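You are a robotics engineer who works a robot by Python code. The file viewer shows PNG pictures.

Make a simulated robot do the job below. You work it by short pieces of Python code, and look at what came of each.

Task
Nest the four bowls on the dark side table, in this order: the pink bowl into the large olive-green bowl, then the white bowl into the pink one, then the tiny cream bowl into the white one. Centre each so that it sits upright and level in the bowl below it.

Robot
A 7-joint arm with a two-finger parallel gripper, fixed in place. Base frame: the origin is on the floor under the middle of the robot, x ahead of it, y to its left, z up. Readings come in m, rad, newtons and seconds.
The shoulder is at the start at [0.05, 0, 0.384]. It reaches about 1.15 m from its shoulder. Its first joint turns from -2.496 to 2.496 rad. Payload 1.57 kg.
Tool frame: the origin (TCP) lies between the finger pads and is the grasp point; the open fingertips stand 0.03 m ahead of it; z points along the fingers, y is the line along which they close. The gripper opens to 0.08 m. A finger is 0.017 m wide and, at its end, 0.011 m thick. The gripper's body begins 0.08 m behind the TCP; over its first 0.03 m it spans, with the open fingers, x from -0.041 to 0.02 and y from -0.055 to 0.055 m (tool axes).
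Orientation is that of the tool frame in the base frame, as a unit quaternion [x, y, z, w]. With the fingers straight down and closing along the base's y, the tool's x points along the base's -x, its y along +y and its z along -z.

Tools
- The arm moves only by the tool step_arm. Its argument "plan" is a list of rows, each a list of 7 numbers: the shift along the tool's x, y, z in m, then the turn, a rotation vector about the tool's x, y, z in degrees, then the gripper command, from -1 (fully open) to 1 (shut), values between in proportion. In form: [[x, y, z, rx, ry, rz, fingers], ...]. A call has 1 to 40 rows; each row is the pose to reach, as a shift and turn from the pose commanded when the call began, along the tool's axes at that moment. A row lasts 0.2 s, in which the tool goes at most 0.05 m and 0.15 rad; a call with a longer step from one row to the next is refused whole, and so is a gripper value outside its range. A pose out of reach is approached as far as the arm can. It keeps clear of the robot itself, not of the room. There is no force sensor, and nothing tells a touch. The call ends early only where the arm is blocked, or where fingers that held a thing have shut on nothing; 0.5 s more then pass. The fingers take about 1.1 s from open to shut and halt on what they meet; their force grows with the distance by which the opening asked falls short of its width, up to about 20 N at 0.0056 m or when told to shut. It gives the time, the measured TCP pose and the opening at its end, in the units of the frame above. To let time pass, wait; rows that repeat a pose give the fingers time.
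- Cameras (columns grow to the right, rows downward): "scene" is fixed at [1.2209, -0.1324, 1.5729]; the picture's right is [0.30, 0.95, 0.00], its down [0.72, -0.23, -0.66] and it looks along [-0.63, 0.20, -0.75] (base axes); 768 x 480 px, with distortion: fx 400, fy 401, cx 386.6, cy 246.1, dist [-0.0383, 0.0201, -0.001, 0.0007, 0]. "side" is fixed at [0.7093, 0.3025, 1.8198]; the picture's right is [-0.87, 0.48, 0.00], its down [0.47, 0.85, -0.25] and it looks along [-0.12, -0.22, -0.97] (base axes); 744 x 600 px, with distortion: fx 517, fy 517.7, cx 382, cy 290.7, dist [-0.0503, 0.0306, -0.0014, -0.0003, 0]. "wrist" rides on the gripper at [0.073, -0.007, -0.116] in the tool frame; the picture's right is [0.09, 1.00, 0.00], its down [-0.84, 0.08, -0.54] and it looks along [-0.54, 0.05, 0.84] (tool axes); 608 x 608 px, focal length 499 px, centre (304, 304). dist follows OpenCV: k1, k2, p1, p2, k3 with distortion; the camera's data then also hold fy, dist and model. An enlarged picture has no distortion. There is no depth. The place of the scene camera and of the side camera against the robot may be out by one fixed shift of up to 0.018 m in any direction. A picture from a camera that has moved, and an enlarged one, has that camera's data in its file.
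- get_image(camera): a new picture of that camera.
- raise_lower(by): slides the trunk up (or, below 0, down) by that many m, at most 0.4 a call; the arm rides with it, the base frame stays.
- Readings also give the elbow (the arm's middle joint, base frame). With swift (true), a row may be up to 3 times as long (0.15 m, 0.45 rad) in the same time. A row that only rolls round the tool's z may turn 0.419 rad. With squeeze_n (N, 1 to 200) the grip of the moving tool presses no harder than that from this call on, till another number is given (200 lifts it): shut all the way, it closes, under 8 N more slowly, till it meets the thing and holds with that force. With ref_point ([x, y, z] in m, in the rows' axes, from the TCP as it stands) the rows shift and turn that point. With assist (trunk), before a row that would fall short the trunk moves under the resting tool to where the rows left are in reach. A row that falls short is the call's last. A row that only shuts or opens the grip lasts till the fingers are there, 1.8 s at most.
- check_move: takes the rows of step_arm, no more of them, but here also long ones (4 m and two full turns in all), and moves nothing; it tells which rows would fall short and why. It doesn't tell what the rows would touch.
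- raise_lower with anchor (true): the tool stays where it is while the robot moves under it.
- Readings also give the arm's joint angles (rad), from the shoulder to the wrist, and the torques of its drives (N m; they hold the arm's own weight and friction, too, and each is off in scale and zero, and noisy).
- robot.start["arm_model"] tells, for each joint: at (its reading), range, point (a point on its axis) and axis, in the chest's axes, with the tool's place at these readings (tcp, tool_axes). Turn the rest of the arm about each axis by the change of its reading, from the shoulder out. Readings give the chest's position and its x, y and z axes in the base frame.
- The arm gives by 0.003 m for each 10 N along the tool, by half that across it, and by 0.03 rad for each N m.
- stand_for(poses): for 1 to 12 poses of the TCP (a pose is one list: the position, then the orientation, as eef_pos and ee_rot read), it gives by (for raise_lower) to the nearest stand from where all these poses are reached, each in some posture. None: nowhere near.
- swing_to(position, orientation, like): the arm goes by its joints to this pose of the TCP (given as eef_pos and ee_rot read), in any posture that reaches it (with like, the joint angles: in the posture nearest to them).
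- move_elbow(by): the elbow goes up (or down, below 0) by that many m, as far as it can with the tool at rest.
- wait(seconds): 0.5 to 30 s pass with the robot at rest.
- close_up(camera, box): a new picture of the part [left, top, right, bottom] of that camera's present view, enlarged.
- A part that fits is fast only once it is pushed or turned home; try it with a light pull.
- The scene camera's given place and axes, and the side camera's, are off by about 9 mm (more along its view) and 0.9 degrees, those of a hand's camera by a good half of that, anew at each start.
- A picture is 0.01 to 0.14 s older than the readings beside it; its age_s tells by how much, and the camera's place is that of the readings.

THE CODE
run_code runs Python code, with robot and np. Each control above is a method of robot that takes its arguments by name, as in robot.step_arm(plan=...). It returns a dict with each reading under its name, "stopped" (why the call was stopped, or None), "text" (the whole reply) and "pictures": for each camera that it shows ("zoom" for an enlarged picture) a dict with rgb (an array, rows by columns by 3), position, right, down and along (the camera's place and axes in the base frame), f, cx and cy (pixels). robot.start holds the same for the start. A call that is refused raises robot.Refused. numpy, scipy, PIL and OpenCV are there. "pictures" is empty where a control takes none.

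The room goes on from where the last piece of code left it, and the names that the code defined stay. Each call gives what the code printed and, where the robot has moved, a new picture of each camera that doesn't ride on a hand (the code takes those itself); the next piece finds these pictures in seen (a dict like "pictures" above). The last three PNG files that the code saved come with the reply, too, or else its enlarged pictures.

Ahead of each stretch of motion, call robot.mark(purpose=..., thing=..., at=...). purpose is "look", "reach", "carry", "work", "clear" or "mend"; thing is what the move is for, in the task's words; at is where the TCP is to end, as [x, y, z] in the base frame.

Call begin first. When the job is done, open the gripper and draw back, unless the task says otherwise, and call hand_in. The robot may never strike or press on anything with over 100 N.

Request:
begin()

```text
The code runs in /workdir/runs/start0.
time_s: 0.0
eef_pos: [0.4319, -0.2994, 0.7387]
ee_rot: [0.0, 1.0, 0.0, -0.001]
width: 0.08
joint angles: [0.522, 0.119, 0.073, 0.192, -0.148, 0.668, -0.639]
joint torques: [0.59, -12.92, -1.63, -4.92, -0.05, 0.08, 0.1]
elbow: [0.2392, -0.1589, 0.969]
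trunk travel left (down, up): [-0.104, 0.106]
chest position: [0.0017, 0.0016, 0.4709]
chest axes: [[1.0, 0.0, -0.0039], [0.0, 1.0, -0.0032], [0.0039, 0.0032, 1.0]]
at 0 s; pictures: scene, side
```

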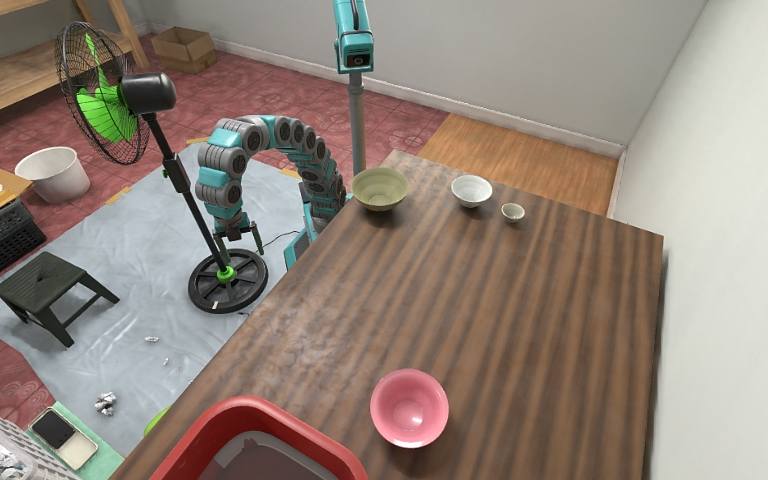

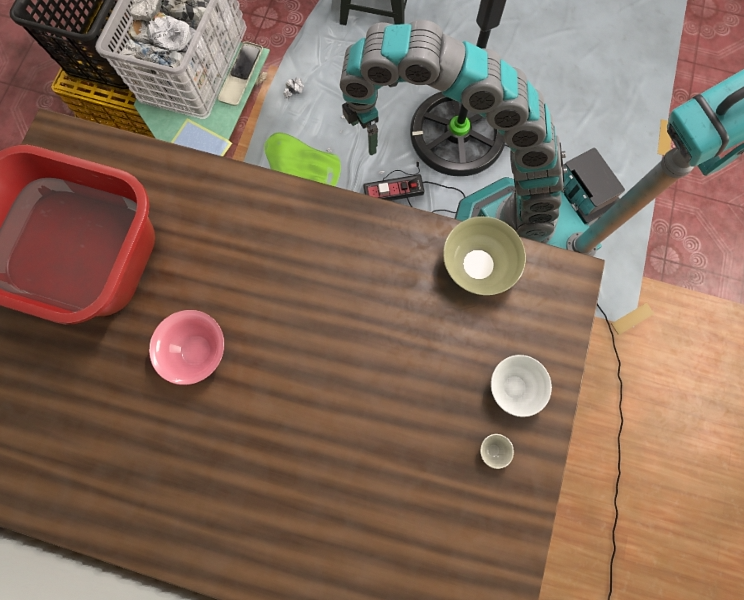

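```python
s=robot.start
for k,v in s.items():
    if k!='pictures': print(k,v)
for k,p in s['pictures'].items():
    print(k,{a:b for a,b in p.items() if a!='rgb'})
from PIL import Image
r=robot.get_image(camera='wrist')
print({a:b for a,b in r['pictures']['wrist'].items() if a!='rgb'})
Image.fromarray(r['pictures']['wrist']['rgb']).save('w.png')
```

```text
stopped None
text time_s: 0.0
eef_pos: [0.4319, -0.2994, 0.7387]
ee_rot: [0.0, 1.0, 0.0, -0.001]
width: 0.08
joint angles: [0.522, 0.119, 0.073, 0.192, -0.148, 0.668, -0.639]
joint torques: [0.59, -12.92, -1.63, -4.92, -0.05, 0.08, 0.1]
elbow: [0.2392, -0.1589, 0.969]
trunk travel left (down, up): [-0.104, 0.106]
chest position: [0.0017, 0.0016, 0.4709]
chest axes: [[1.0, 0.0, -0.0039], [0.0, 1.0, -0.0032], [0.0039, 0.0032, 1.0]]
time_s 0.0
eef_pos [0.4319, -0.2994, 0.7387]
ee_rot [0.0, 1.0, 0.0, -0.001]
width 0.08
joint angles [0.522, 0.119, 0.073, 0.192, -0.148, 0.668, -0.639]
joint torques [0.59, -12.92, -1.63, -4.92, -0.05, 0.08, 0.1]
elbow [0.2392, -0.1589, 0.969]
trunk travel left (down, up) [-0.104, 0.106]
chest position [0.0017, 0.0016, 0.4709]
chest axes [[1.0, 0.0, -0.0039], [0.0, 1.0, -0.0032], [0.0039, 0.0032, 1.0]]
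arm_model {'at': [0.52273, 0.11833, 0.07383, 0.19251, -0.14888, 0.66916, -0.63827], 'range': [[-2.46091, 2.46091], [-0.41888, 0.64577], [-0.62832, 0.62832], [-0.29671, 0.64577], [-2.86234, 2.86234], [-0.68068, 0.68068], [-3.00197, 3.00197]], 'point': [[0.0485, -0.0012, -0.0872], [0.0696, -0.0146, 0.1393], [0.1097, -0.0446, 0.2741], [0.2344, -0.1634, 0.4965], [0.2866, -0.2024, 0.5271], [0.425, -0.3045, 0.4812], [0.4254, -0.3042, 0.4212]], 'axis': [[0.0039, 0.0032, -1.0], [1.4977, 2.5994, 0.0142], [1.6277, -0.934, -0.6915], [2.15, 3.3245, 0.5704], [0.725, -0.5418, 0.4251], [1.7864, 2.41, 0.0251], [0.0068, 0.0053, -1.0]], 'slides': [False, False, False, False, False, False, False], 'tcp': [0.4265, -0.3034, 0.2662], 'tool_axes': [[-1.0, -0.0005, -0.0068], [-0.0005, 1.0, 0.0053], [0.0068, 0.0053, -1.0]]}
scene {'position': array([ 1.2209, -0.1324,  1.5729]), 'right': array([0.305 , 0.9524, 0.    ]), 'down': array([ 0.7157, -0.2292, -0.6597]), 'along': array([-0.6283,  0.2012, -0.7515]), 'f': 400.0, 'cx': 386.6, 'cy': 246.1, 'fy': 401.0, 'dist': array([-0.0383,  0.0201, -0.001 ,  0.0007,  0.    ]), 'model': 'radial', 'age_s': 0.12}
wrist {'position': array([ 0.3584, -0.304 ,  0.8527]), 'right': array([-9.310e-02,  9.957e-01, -7.000e-04]), 'down': array([0.8369, 0.0786, 0.5415]), 'along': array([ 0.5393,  0.0499, -0.8406]), 'f': 498.6, 'cx': 304.0, 'cy': 304.0, 'age_s': 0.109}
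side {'position': array([0.7093, 0.3025, 1.8198]), 'right': array([-0.8749,  0.4844,  0.    ]), 'down': array([ 0.4688,  0.8467, -0.2516]), 'along': array([-0.1219, -0.2201, -0.9678]), 'f': 517.0, 'cx': 382.0, 'cy': 290.7, 'fy': 517.7, 'dist': array([-0.0503,  0.0306, -0.0014, -0.0003,  0.    ]), 'model': 'radial', 'age_s': 0.114}
{'position': array([ 0.3584, -0.304 ,  0.8527]), 'right': array([-9.310e-02,  9.957e-01, -7.000e-04]), 'down': array([0.8369, 0.0786, 0.5415]), 'along': array([ 0.5393,  0.0499, -0.8406]), 'f': 498.6, 'cx': 304.0, 'cy': 304.0, 'age_s': 0.109}
at 0 s; pictures: w.png
```

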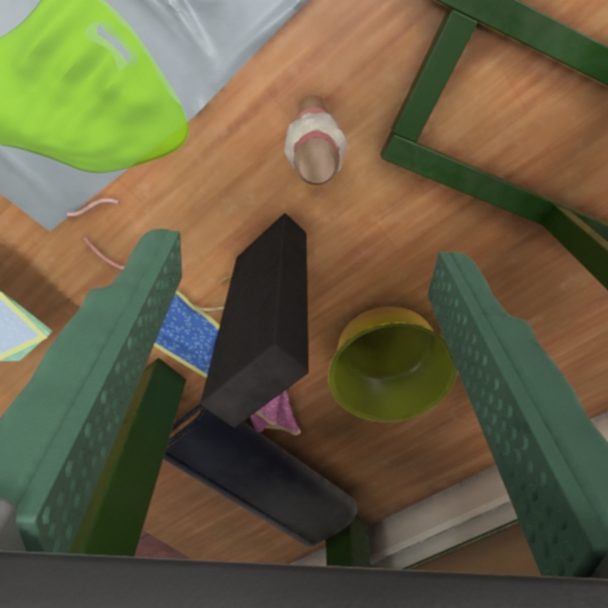

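```python
import cv2
Z={}
boxes={'scene':{'olive':(380,190,40),'white':(472,190,32),'cream':(513,212,22),'pink':(410,408,55)},
'side':{'olive':(484,256,55),'white':(521,386,42),'cream':(497,451,28),'pink':(187,347,52)}}
for c in boxes:
    ims=[]
    for n,(u,v,h) in boxes[c].items():
        r=robot.close_up(camera=c,box=[u-h,v-h,u+h,v+h])
        p=r['pictures']['zoom']; Z[c,n]=p
        print(c,n,p['rgb'].shape,{a:b for a,b in p.items() if a!='rgb'})
        ims.append(p['rgb'])
    H=min(i.shape[0] for i in ims);W=min(i.shape[1] for i in ims)
    ims=[i[:H,:W] for i in ims]
    Image.fromarray(np.vstack([np.hstack(ims[:2]),np.hstack(ims[2:])])).save(c+'_z.png')
```

```text
scene olive (480, 768, 3) {'position': array([ 1.2209, -0.1324,  1.5729]), 'right': array([0.305 , 0.9524, 0.    ]), 'down': array([ 0.7157, -0.2292, -0.6597]), 'along': array([-0.6283,  0.2012, -0.7515]), 'f': 2401.4, 'cx': 424.0, 'cy': 576.5, 'age_s': 0.12}
scene white (480, 768, 3) {'position': array([ 1.2209, -0.1324,  1.5729]), 'right': array([0.305 , 0.9524, 0.    ]), 'down': array([ 0.7157, -0.2292, -0.6597]), 'along': array([-0.6283,  0.2012, -0.7515]), 'f': 2990.8, 'cx': -256.3, 'cy': 659.4, 'age_s': 0.12}
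scene cream (480, 768, 3) {'position': array([ 1.2209, -0.1324,  1.5729]), 'right': array([0.305 , 0.9524, 0.    ]), 'down': array([ 0.7157, -0.2292, -0.6597]), 'along': array([-0.6283,  0.2012, -0.7515]), 'f': 4353.3, 'cx': -996.7, 'cy': 611.5, 'age_s': 0.12}
scene pink (480, 768, 3) {'position': array([ 1.2209, -0.1324,  1.5729]), 'right': array([0.305 , 0.9524, 0.    ]), 'down': array([ 0.7157, -0.2292, -0.6597]), 'along': array([-0.6283,  0.2012, -0.7515]), 'f': 1714.7, 'cx': 282.8, 'cy': -459.0, 'age_s': 0.12}
side olive (603, 744, 3) {'position': array([0.7093, 0.3025, 1.8198]), 'right': array([-0.8749,  0.4844,  0.    ]), 'down': array([ 0.4688,  0.8467, -0.2516]), 'along': array([-0.1219, -0.2201, -0.9678]), 'f': 2823.8, 'cx': -187.7, 'cy': 491.3, 'age_s': 0.114}
side white (603, 744, 3) {'position': array([0.7093, 0.3025, 1.8198]), 'right': array([-0.8749,  0.4844,  0.    ]), 'down': array([ 0.4688,  0.8467, -0.2516]), 'along': array([-0.1219, -0.2201, -0.9678]), 'f': 3660.6, 'cx': -619.7, 'cy': -378.4, 'age_s': 0.114}
side cream (603, 744, 3) {'position': array([0.7093, 0.3025, 1.8198]), 'right': array([-0.8749,  0.4844,  0.    ]), 'down': array([ 0.4688,  0.8467, -0.2516]), 'along': array([-0.1219, -0.2201, -0.9678]), 'f': 5439.6, 'cx': -849.0, 'cy': -1398.5, 'age_s': 0.114}
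side pink (603, 744, 3) {'position': array([0.7093, 0.3025, 1.8198]), 'right': array([-0.8749,  0.4844,  0.    ]), 'down': array([ 0.4688,  0.8467, -0.2516]), 'along': array([-0.1219, -0.2201, -0.9678]), 'f': 2961.9, 'cx': 1498.9, 'cy': -25.3, 'age_s': 0.114}
at 0 s; pictures: scene_z.png, side_z.png
```

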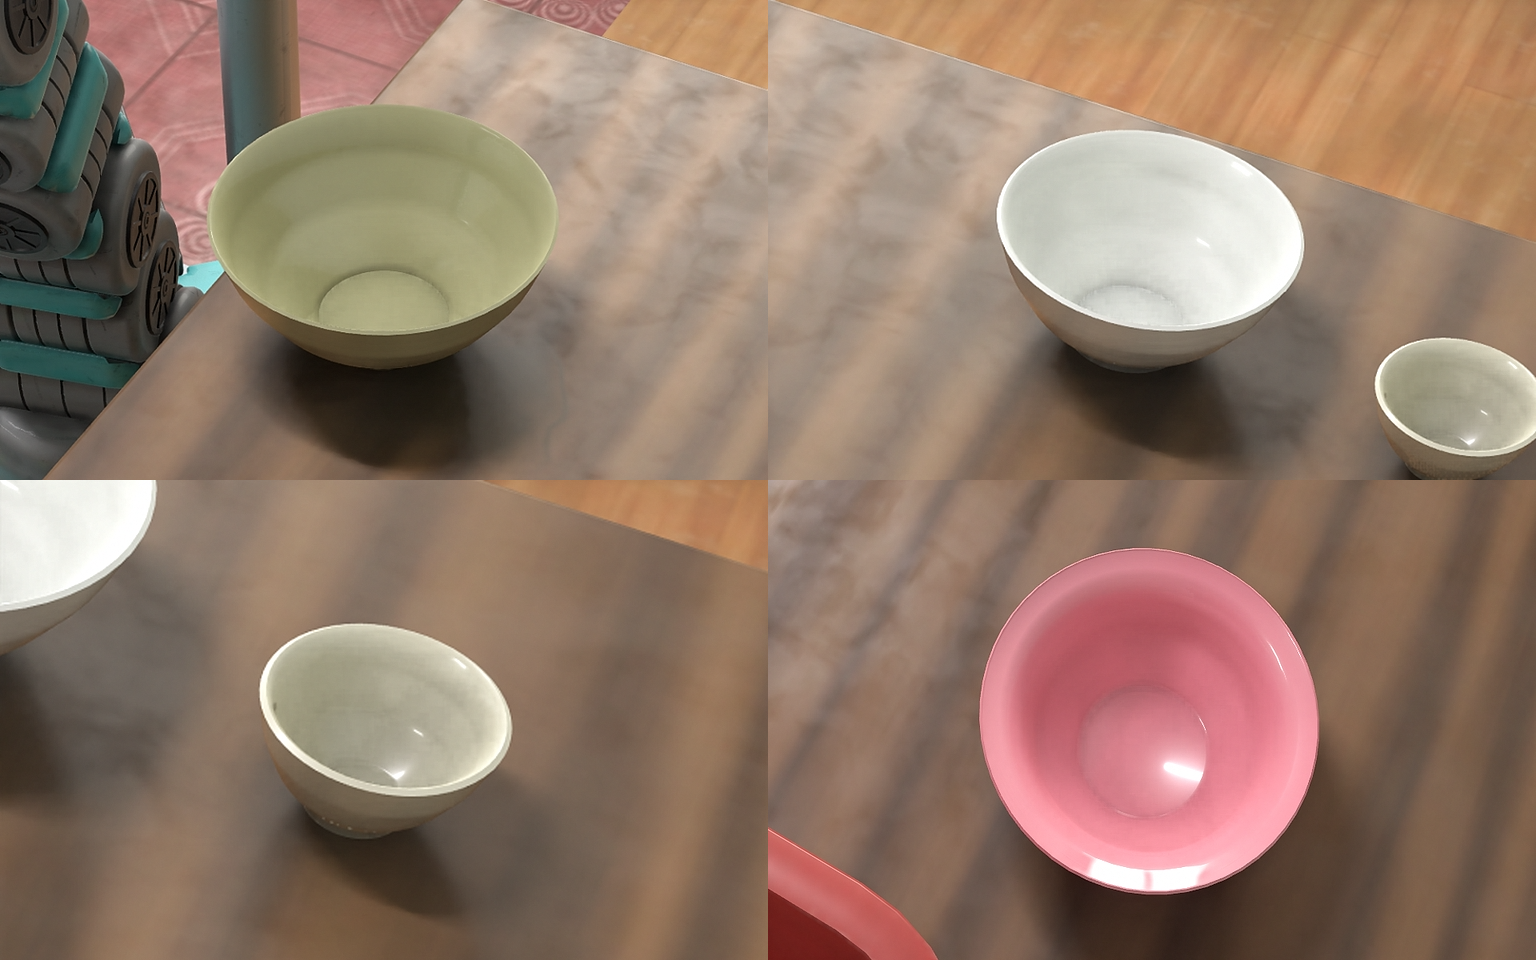

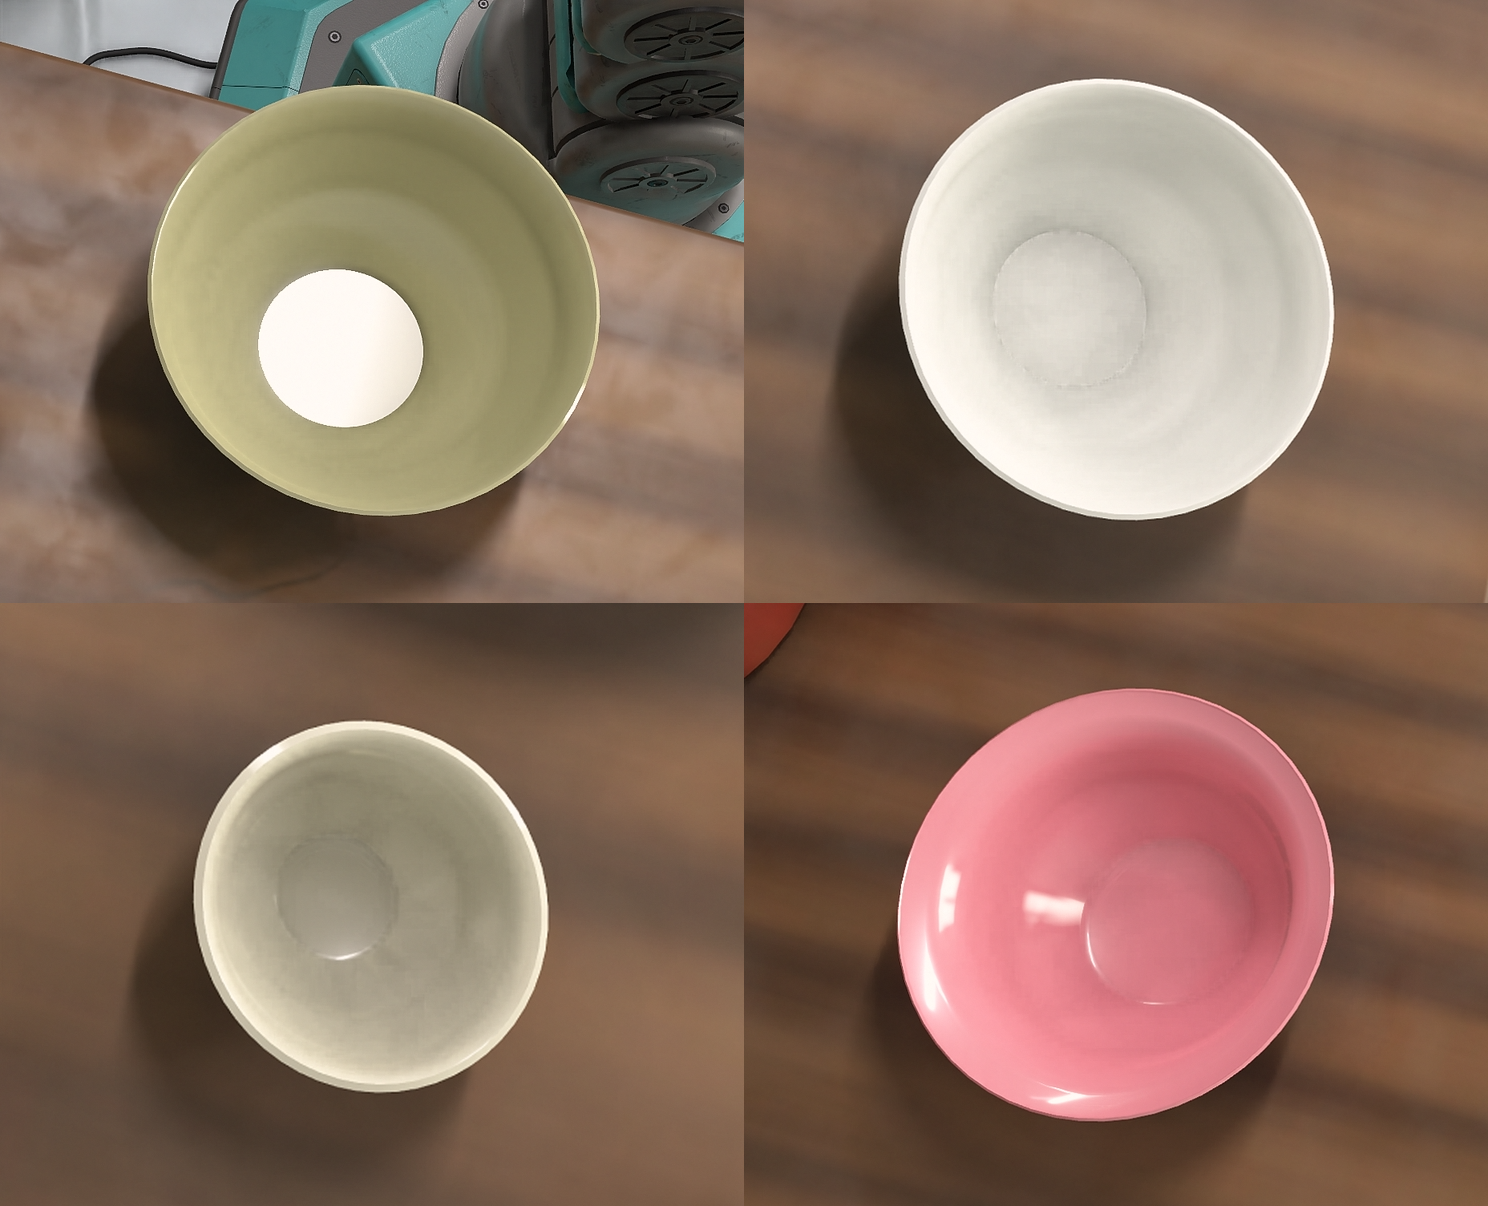

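```python
from scipy.optimize import least_squares
from scipy.spatial.transform import Rotation as R
from scipy.ndimage import map_coordinates, gaussian_filter
def ray(p,uv):
    uv=np.atleast_2d(np.array(uv,float))
    if 'dist' in p and p['dist'] is not None:
        K=np.array([[p['f'],0,p['cx']],[0,p.get('fy',p['f']),p['cy']],[0,0,1]])
        n=cv2.undistortPoints(uv.reshape(-1,1,2),K,np.array(p['dist'])).reshape(-1,2)
    else:
        n=(uv-[p['cx'],p['cy']])/p['f']
    d=n[:,:1]*p['right']+n[:,1:]*p['down']+p['along']
    return d/np.linalg.norm(d,axis=1,keepdims=True)
def proj(p,X):
    X=np.atleast_2d(X)-p['position']
    c=np.stack([X@p['right'],X@p['down'],X@p['along']],1)
    if 'dist' in p and p['dist'] is not None:
        K=np.array([[p['f'],0,p['cx']],[0,p.get('fy',p['f']),p['cy']],[0,0,1]])
        return cv2.projectPoints(c,np.zeros(3),np.zeros(3),K,np.array(p['dist']))[0].reshape(-1,2)
    return c[:,:2]/c[:,2:]*p['f']+[p['cx'],p['cy']]
def tri(obs):
    A=np.zeros((3,3));b=np.zeros(3)
    for p,uv in obs:
        d=ray(p,uv)[0];M=np.eye(3)-np.outer(d,d);A+=M;b+=M@p['position']
    X=np.linalg.solve(A,b)
    return X,[np.linalg.norm(np.cross(X-p['position'],ray(p,uv)[0])) for p,uv in obs]
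def onz(p,uv,z):
    d=ray(p,uv);return p['position']+d*((z-p['position'][2])/d[:,2:])
SC=s['pictures']['scene'];SD=s['pictures']['side']
print('corner',tri([(SC,(394,150)),(SD,(604,259))]))
pts={('scene','olive'):[(208,215),(385,104),(559,215),(385,336),(260,298),(510,299)],
('scene','white'):[(229,212),(360,129),(536,243),(402,331)],
('scene','cream'):[(260,210),(358,143),(512,248),(412,317)],
('scene','pink'):[(211,238),(375,68),(551,240),(388,414)],
('side','olive'):[(148,290),(360,85),(600,310),(385,516)],
('side','white'):[(155,285),(357,78),(590,315),(388,520)],
('side','cream'):[(194,292),(360,117),(549,315),(382,489)],
('side','pink'):[(154,322),(394,85),(590,280),(352,518)]}
def fitc(obs,x0):
    def f(x):
        return np.concatenate([np.linalg.norm(onz(p,uv,x[2])[:,:2]-x[:2],axis=1)-x[3] for p,uv in obs])
    r=least_squares(f,x0,loss='soft_l1',f_scale=0.002);return r.x,np.std(r.fun)
for n in ['olive','white','cream','pink']:
    X,e=tri([(Z[c,n],np.mean(pts[c,n][:4],0)) for c in ('scene','side')])
    print(n,X,e,fitc([(Z[c,n],pts[c,n]) for c in ('scene','side')],[*X,0.06]))
```

```text
corner (array([0.12451129, 0.23873745, 0.75941468]), [np.float64(0.007038701224382207), np.float64(0.007038701224382246)])
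olive [0.36939982 0.11645239 0.82522633] [np.float64(0.004075422837639893), np.float64(0.004075422837639871)] (array([0.37037724, 0.11857943, 0.82591331, 0.08397406]), np.float64(0.0037461692350243027))
white [0.4408355  0.37400989 0.80776817] [np.float64(0.0047894348506052), np.float64(0.004789434850605154)] (array([0.4409265 , 0.37485715, 0.80710833, 0.05973898]), np.float64(0.003832710905508636))
cream [0.54324696 0.45795694 0.78589703] [np.float64(0.00512963166525326), np.float64(0.005129631665253363)] (array([0.54332901, 0.45934753, 0.78437595, 0.03287059]), np.float64(0.0038710570597506795))
pink [ 0.9787795  -0.01229928  0.80457636] [np.float64(0.0029131622125059395), np.float64(0.002913162212505888)] (array([ 0.97660527, -0.01184447,  0.80948825,  0.07434758]), np.float64(0.001930680016259156))
at 0 s; pictures: none, as the robot has not moved
```

```python
G0={}
for c,(u,v,h) in {'scene':(235,235,45),'side':(365,120,45)}.items():
    p=robot.close_up(camera=c,box=[u-h,v-h,u+h,v+h])['pictures']['zoom'];G0[c]=p
    im=p['rgb'].copy()
    T=np.array(s['eef_pos']);Rm=R.from_quat(s['ee_rot']).as_matrix()
    for q in [(0,0,0),(0,.04,.03),(0,-.04,.03),(0,0,-.08)]:
        uv=proj(p,T+Rm@q)[0];cv2.circle(im,tuple(int(a) for a in uv),3,(255,0,0),-1)
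    Image.fromarray(im).resize((im.shape[1]*2,im.shape[0]*2),Image.LANCZOS).save(c+'_g.png')
print(onz(SD,[(40,112),(604,259),(540,598),(0,528),(150,200),(75,322),(140,180),(155,240)],0.75))
print(onz(SD,[(150,200),(75,322),(135,180),(100,305)],0.88))
```

```text
[[ 1.0773999  -0.7226311   0.75      ]
 [ 0.1142402   0.23247795  0.75      ]
 [ 0.60366062  0.72607108  0.75      ]
 [ 1.45669571  0.11712826  0.75      ]
 [ 0.93129916 -0.3798568   0.75      ]
 [ 1.18141731 -0.19733248  0.75      ]
 [ 0.93269703 -0.43742814  0.75      ]
 [ 0.95810313 -0.28510296  0.75      ]]
[[ 0.90432225 -0.29693814  0.88      ]
 [ 1.12404654 -0.13659382  0.88      ]
 [ 0.91445827 -0.35251586  0.88      ]
 [ 1.07027621 -0.14430024  0.88      ]]
at 0 s; pictures: scene_g.png, side_g.png
```

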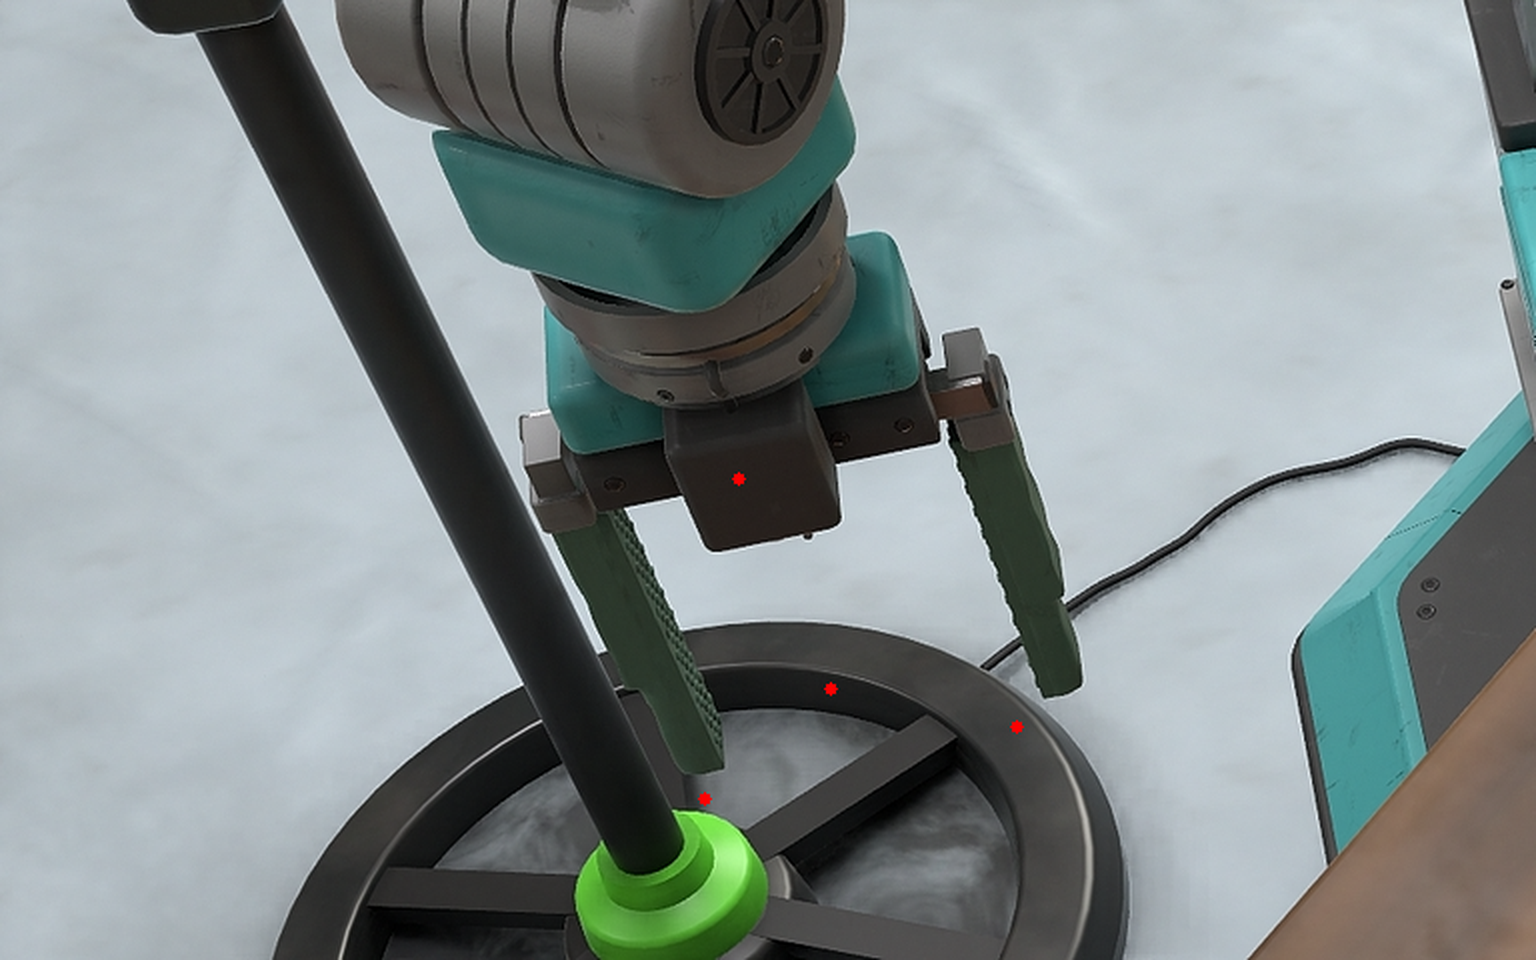

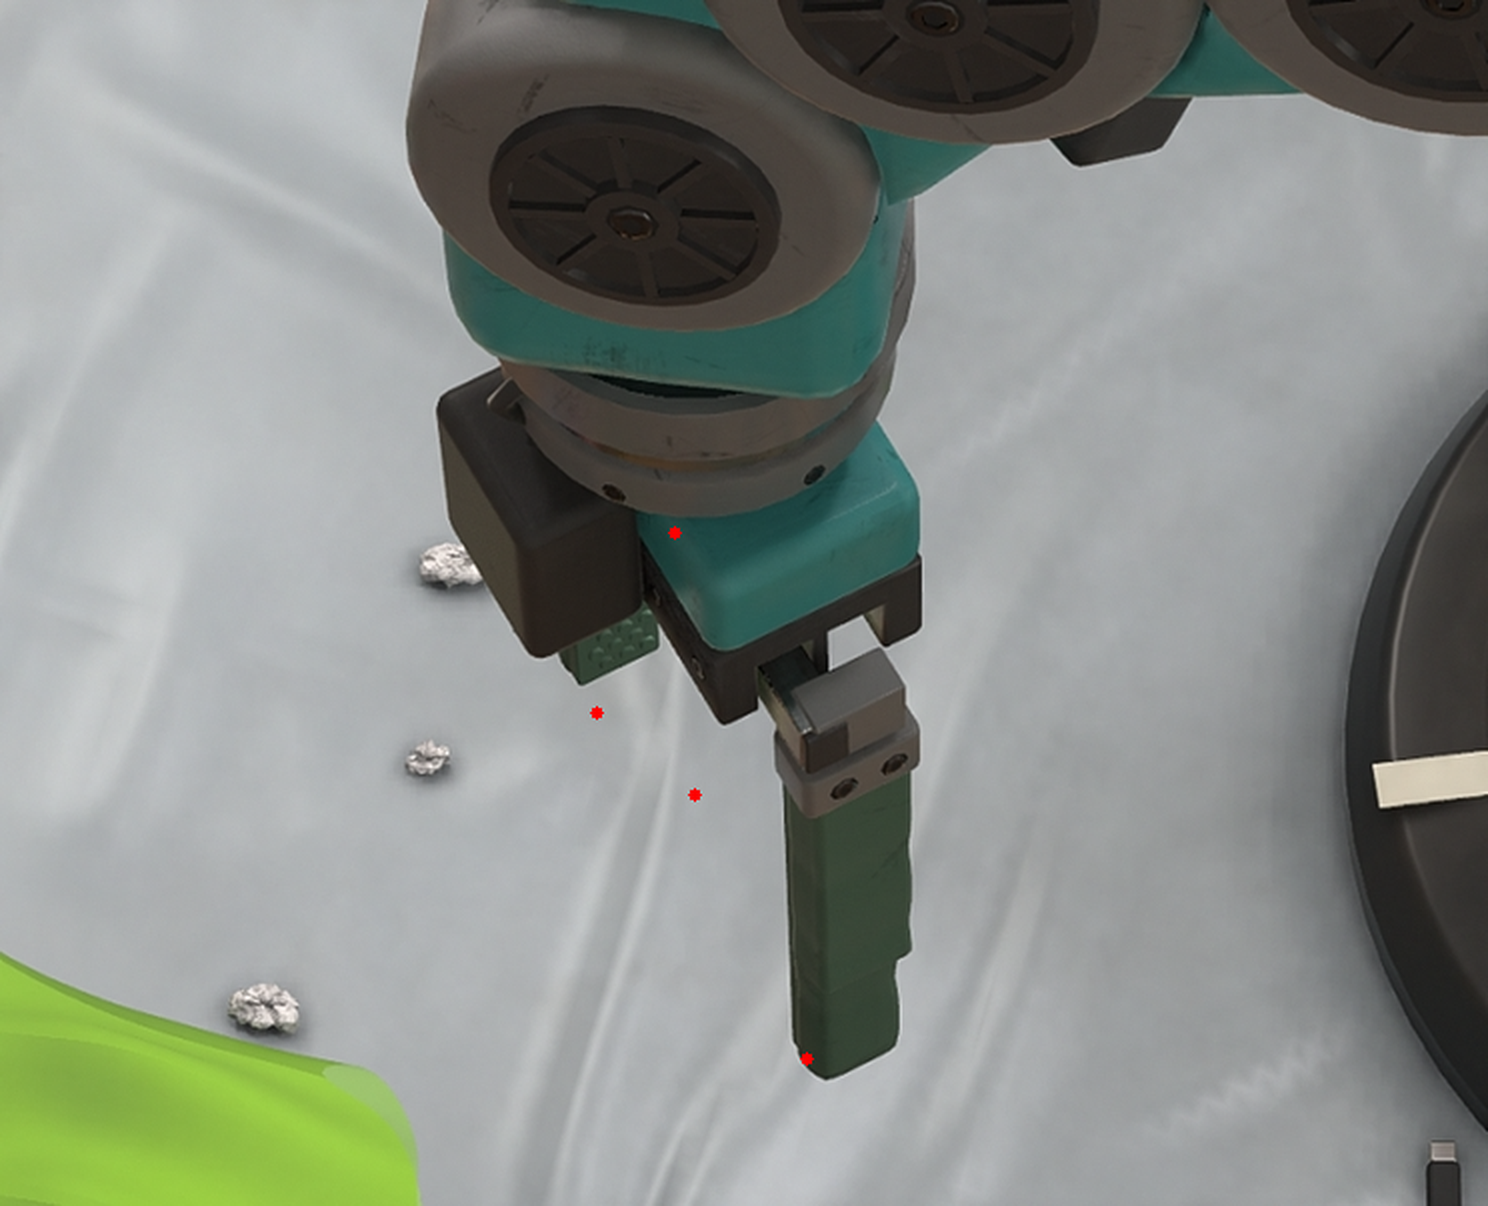

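```python
def circ(x,n=120,nrm=None):
    a=np.linspace(0,2*np.pi,n,endpoint=False)
    P=np.stack([np.cos(a),np.sin(a),0*a],1)*x[3]
    if nrm is not None: P=R.from_rotvec([nrm[0],nrm[1],0]).apply(P)
    return P+np.array(x[:3])
def edges(p,uv,w=5,sig=1.0,thr=4):
    im=gaussian_filter(p['rgb'].astype(float),(sig,sig,0))
    t=np.roll(uv,-1,0)-np.roll(uv,1,0);t/=np.linalg.norm(t,axis=1,keepdims=True)
    n=np.stack([t[:,1],-t[:,0]],1)
    ss=np.arange(-w,w+.01,.25);out=[]
    H,W=im.shape[:2]
    for q,m in zip(uv,n):
        L=q+ss[:,None]*m
        if L.min()<1 or L[:,0].max()>W-2 or L[:,1].max()>H-2: continue
        v=np.stack([map_coordinates(im[...,k],[L[:,1]-.5,L[:,0]-.5],order=1) for k in range(3)],1)
        g=np.linalg.norm(v[4:]-v[:-4],axis=1);i=g.argmax()
        if g[i]>thr and 0<i<len(g)-1: out.append(L[i+2])
    return np.array(out)
def fit1(p,uv,z,x0,fs=0.0004):
    f=lambda x:np.linalg.norm(onz(p,uv,z)[:,:2]-x[:2],axis=1)-x[2]
    r=least_squares(f,x0,loss='cauchy',f_scale=fs);return np.array([r.x[0],r.x[1],z,r.x[2]]),r.fun
zr={'olive':.826,'white':.807,'cream':.785,'pink':.808}
E={}
for c in ('scene','side'):
    ims=[]
    for n in zr:
        p=Z[c,n];P=onz(p,pts[c,n],zr[n])
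        x,_=fit1(p,pts[c,n],zr[n],[*P[:4].mean(0)[:2],.06],fs=0.1)
        for w in (5,3):
            e=edges(p,proj(p,circ(x)),w);x,res=fit1(p,e,zr[n],x[[0,1,3]])
        E[c,n]=e[abs(res)<0.001]
        print(c,n,x.round(4),len(e),np.std(res).round(5))
        im=p['rgb'].copy()
        for q in e: cv2.circle(im,(int(q[0]),int(q[1])),1,(0,0,255),-1)
        ims.append(im)
    Image.fromarray(np.vstack([np.hstack(ims[:2]),np.hstack(ims[2:])])).save(c+'_z.png')
```

```text
scene olive [0.3717 0.119  0.826  0.0839] 110 0.00047
scene white [0.4427 0.3783 0.807  0.0595] 120 0.00025
scene cream [0.5455 0.4626 0.785  0.0323] 120 0.00016
scene pink [ 0.977  -0.0092  0.808   0.074 ] 120 0.00025
side olive [0.3662 0.1118 0.826  0.0837] 108 0.00013
side white [0.4371 0.3696 0.807  0.0593] 120 8e-05
side cream [0.5397 0.454  0.785  0.0322] 120 5e-05
side pink [ 0.9756 -0.0146  0.808   0.0745] 120 0.00019
at 0 s; pictures: scene_z.png, side_z.png
```

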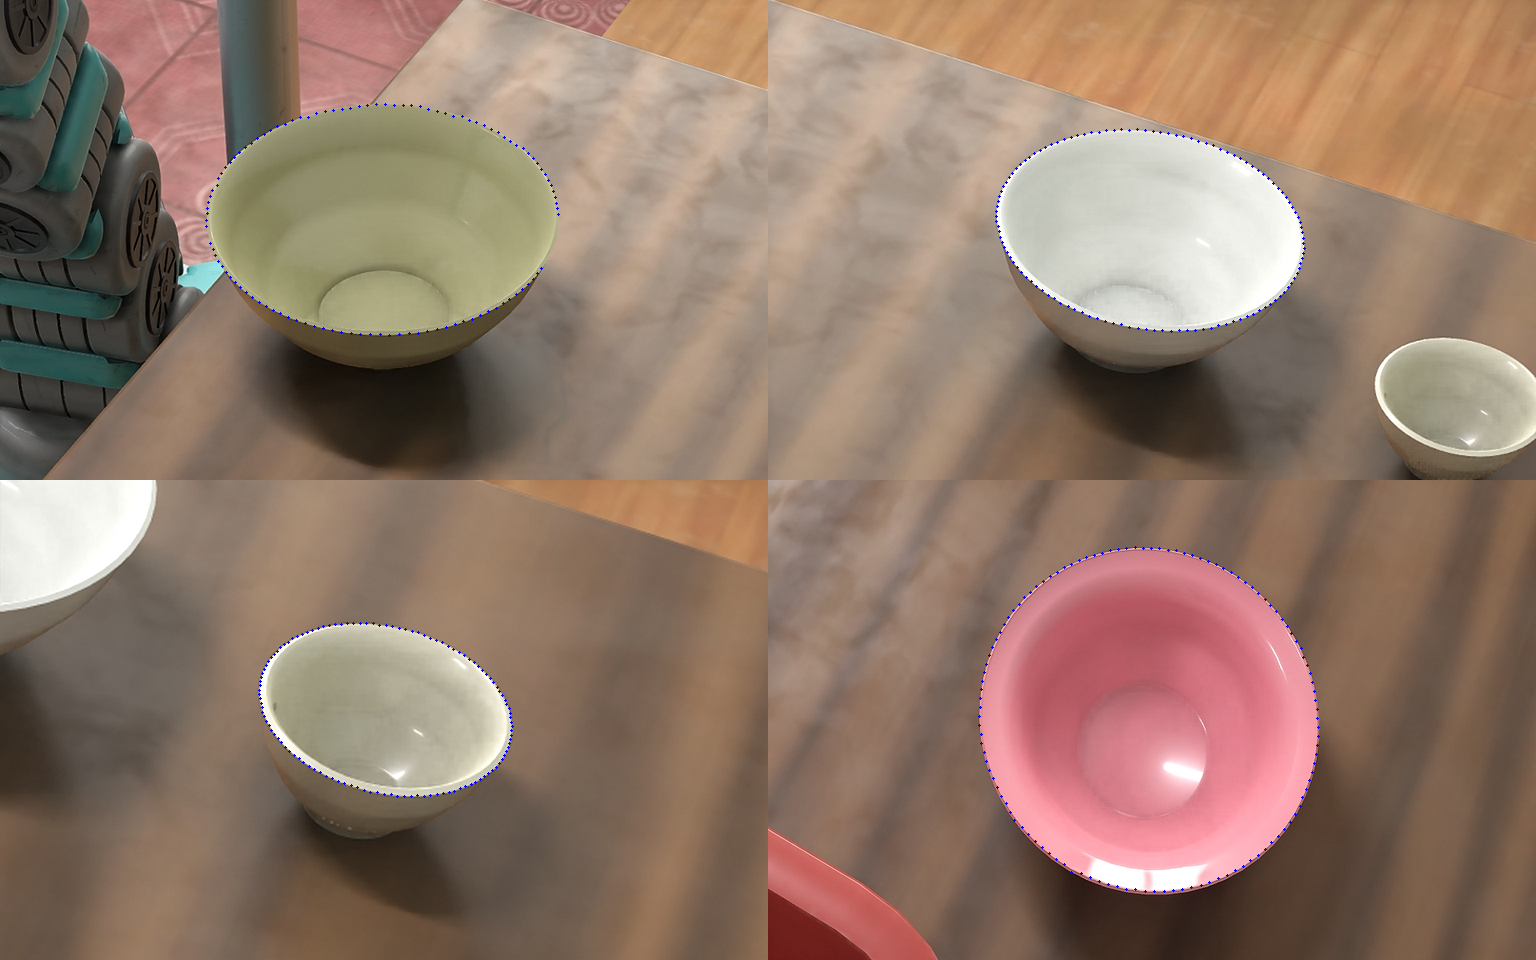

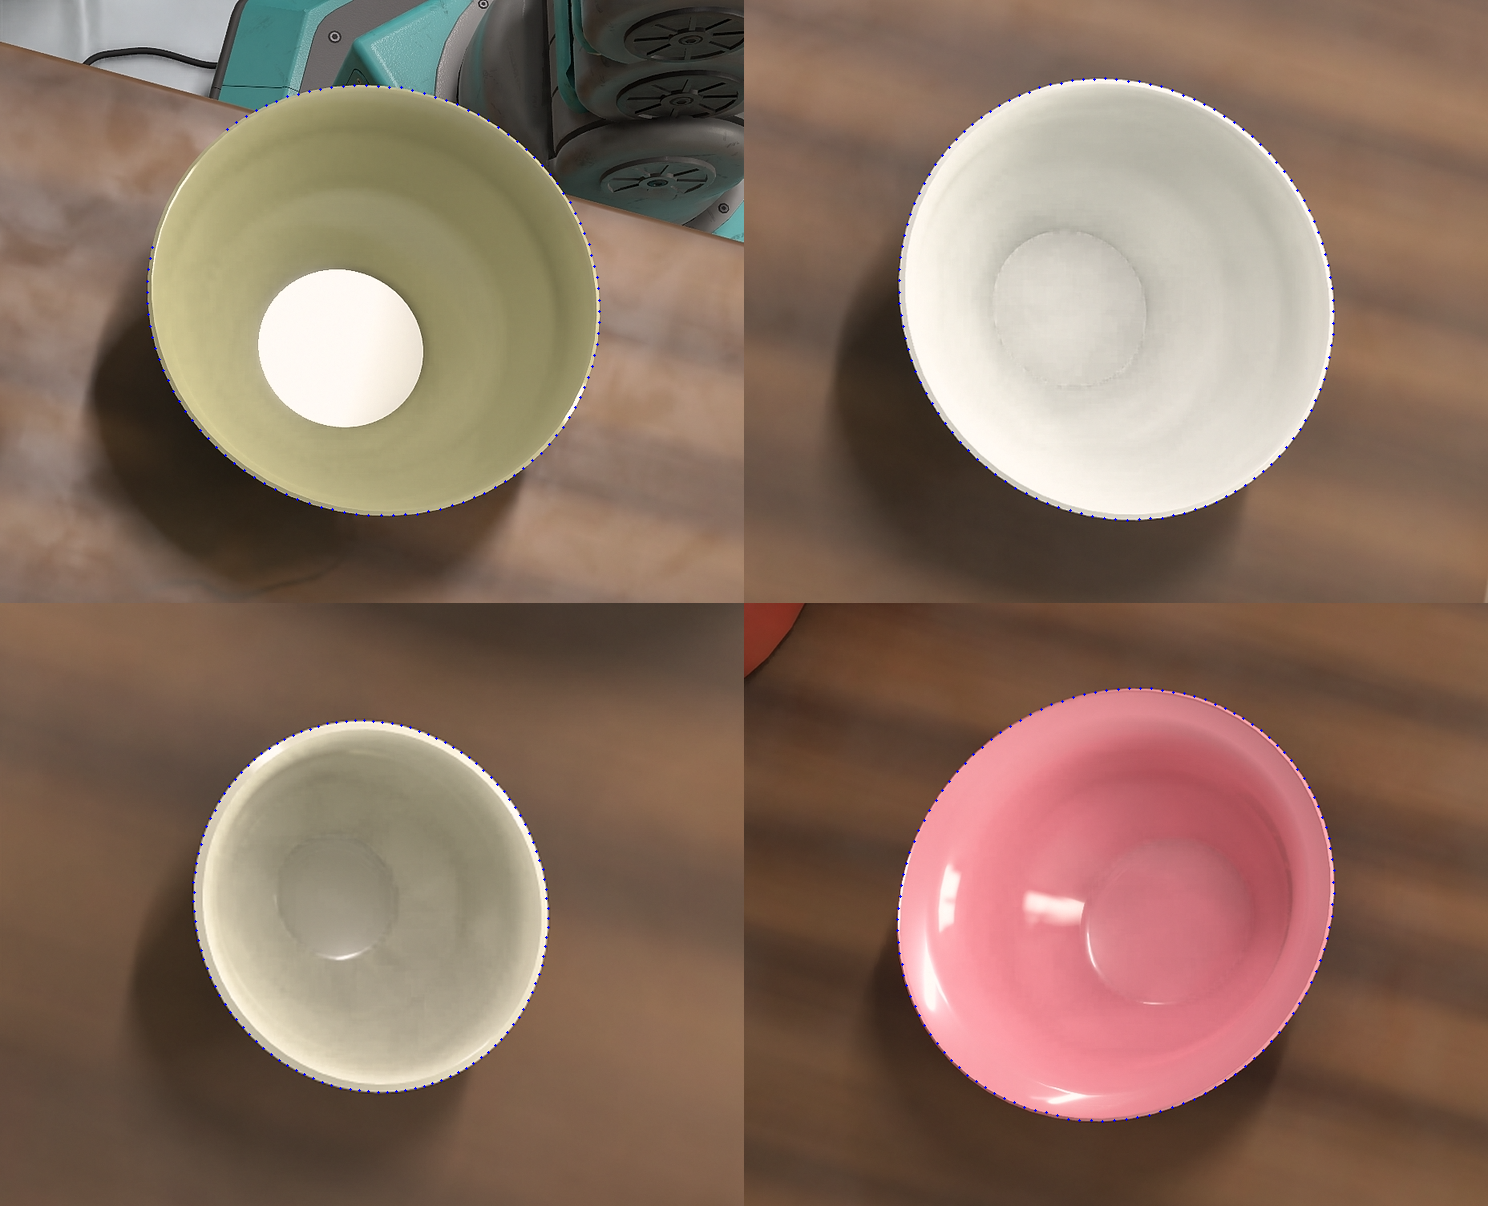

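```python
C1={}
for (c,n),e in E.items():
    P=onz(Z[c,n],e,zr[n]);C1[c,n]=fit1(Z[c,n],e,zr[n],[*P.mean(0)[:2],.06])[0]
bot={('side','olive'):[(258,345),(338,269),(423,350),(343,427)],('side','white'):[(249,305),(322,230),(403,312),(330,388)],
('side','cream'):[(278,295),(335,235),(399,300),(338,356)],('side','pink'):[(343,330),(430,235),(507,310),(415,400)],
('scene','pink'):[(312,270),(375,204),(440,270),(376,336)],('scene','olive'):[(319,312),(384,270),(448,312),(340,282),(428,282)]}
for k,uv in bot.items():
    p=Z[k];c=C1[k]
    r=least_squares(lambda x:np.linalg.norm(onz(p,uv,x[0])[:,:2]-c[:2],axis=1)-x[1],[.76,.03])
    print(k,'depth',round(c[2]-r.x[0],4),'z',r.x.round(4),r.fun.round(4))
sil={'olive':[(217,260),(235,287),(260,314),(290,339),(320,357),(350,366),(385,369),(420,366),(450,357),(480,337),(510,313),(535,283),(550,258)],
'white':[(232,240),(243,273),(260,303),(283,331),(310,352),(325,364),(350,372),(380,372),(400,366),(430,360),(470,341),(500,317),(522,288)],
'cream':[(264,245),(273,275),(287,300),(305,323),(320,345),(345,356),(370,358),(390,353),(420,345),(460,322),(490,294)]}
import matplotlib; matplotlib.use('Agg'); import matplotlib.pyplot as plt
fig,ax=plt.subplots(1,3,figsize=(18,7))
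for a,(n,uv) in zip(ax,sil.items()):
    p=Z['scene',n];c=C1['scene',n];zs=np.linspace(c[2]-.085,c[2]+.005,80)
    rr=np.array([np.linalg.norm(onz(p,uv,z)[:,:2]-c[:2],axis=1) for z in zs])
    a.plot(rr*1000,(zs-c[2])*1000,lw=.6);a.set_aspect('equal');a.grid();a.set_xlim(0,95);a.set_title(n)
plt.savefig('prof.png')
```

```text
('side', 'olive') depth 0.0642 z [0.7618 0.0324] [ 0.0005  0.0004 -0.0006 -0.0003]
('side', 'white') depth 0.0503 z [0.7567 0.0221] [-0.0001  0.0003 -0.0002 -0.    ]
('side', 'cream') depth 0.0277 z [0.7573 0.0111] [ 0.0003 -0.0004  0.0002 -0.0001]
('side', 'pink') depth 0.0507 z [0.7573 0.0296] [-0.0004  0.0007  0.     -0.0003]
('scene', 'pink') depth 0.0514 z [0.7566 0.0295] [-0. -0.  0.  0.]
('scene', 'olive') depth 0.0634 z [0.7626 0.032 ] [ 0.0006  0.0001 -0.0006  0.0003 -0.0005]
Traceback (most recent call last):
  File "code6", line 14, in <module>
    import matplotlib; matplotlib.use('Agg'); import matplotlib.pyplot as plt
    ^^^^^^^^^^^^^^^^^
ModuleNotFoundError: No module named 'matplotlib'
at 0 s; pictures: none, as the robot has not moved
```

```python
for n,uv in sil.items():
    p=Z['scene',n];c=C1['scene',n]
    uv=np.array(uv,float);t=np.arange(len(uv));tt=np.linspace(0,t[-1],200)
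    from scipy.interpolate import PchipInterpolator
    uv2=PchipInterpolator(t,uv)(tt)
    print(n,[(int(round(d*1000)),round(1000*np.linalg.norm(onz(p,uv2,c[2]-d)[:,:2]-c[:2],axis=1).min(),1).item()) for d in np.arange(0,.08,.004)])
# bigger zooms
for n,(u,v,h) in {'olive':(380,191,26),'white':(472,191,20),'cream':(513,213,13)}.items():
    p=robot.close_up(camera='scene',box=[u-h*1.4,v-h,u+h*1.4,v+h])['pictures']['zoom'];Z['scene2',n]=p
    im=(255*(p['rgb']/255.)**0.7).astype(np.uint8)
    Image.fromarray(im).resize((1536,960),Image.LANCZOS).save(n+'.png')
```

```text
olive [(0, 84.0), (4, 82.6), (8, 80.9), (12, 79.1), (16, 77.0), (20, 74.9), (24, 72.6), (28, 70.2), (32, 67.7), (36, 65.1), (40, 62.4), (44, 59.5), (48, 55.9), (52, 51.8), (56, 47.7), (60, 43.5), (64, 39.3), (68, 35.2), (72, 31.0), (76, 26.8)]
white [(0, 59.7), (4, 58.3), (8, 57.0), (12, 55.5), (16, 53.8), (20, 51.7), (24, 49.4), (28, 47.0), (32, 44.4), (36, 40.9), (40, 37.1), (44, 33.4), (48, 29.8), (52, 26.3), (56, 22.6), (60, 18.3), (64, 14.1), (68, 9.8), (72, 5.6), (76, 1.3)]
cream [(0, 32.7), (4, 31.2), (8, 29.6), (12, 27.9), (16, 25.9), (20, 23.3), (24, 20.3), (28, 17.3), (32, 14.5), (36, 11.7), (40, 7.6), (44, 3.4), (48, 0.8), (52, 5.1), (56, 9.4), (60, 13.7), (64, 18.1), (68, 22.4), (72, 26.7), (76, 31.0)]
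at 0 s; pictures: olive.png, white.png, cream.png
```

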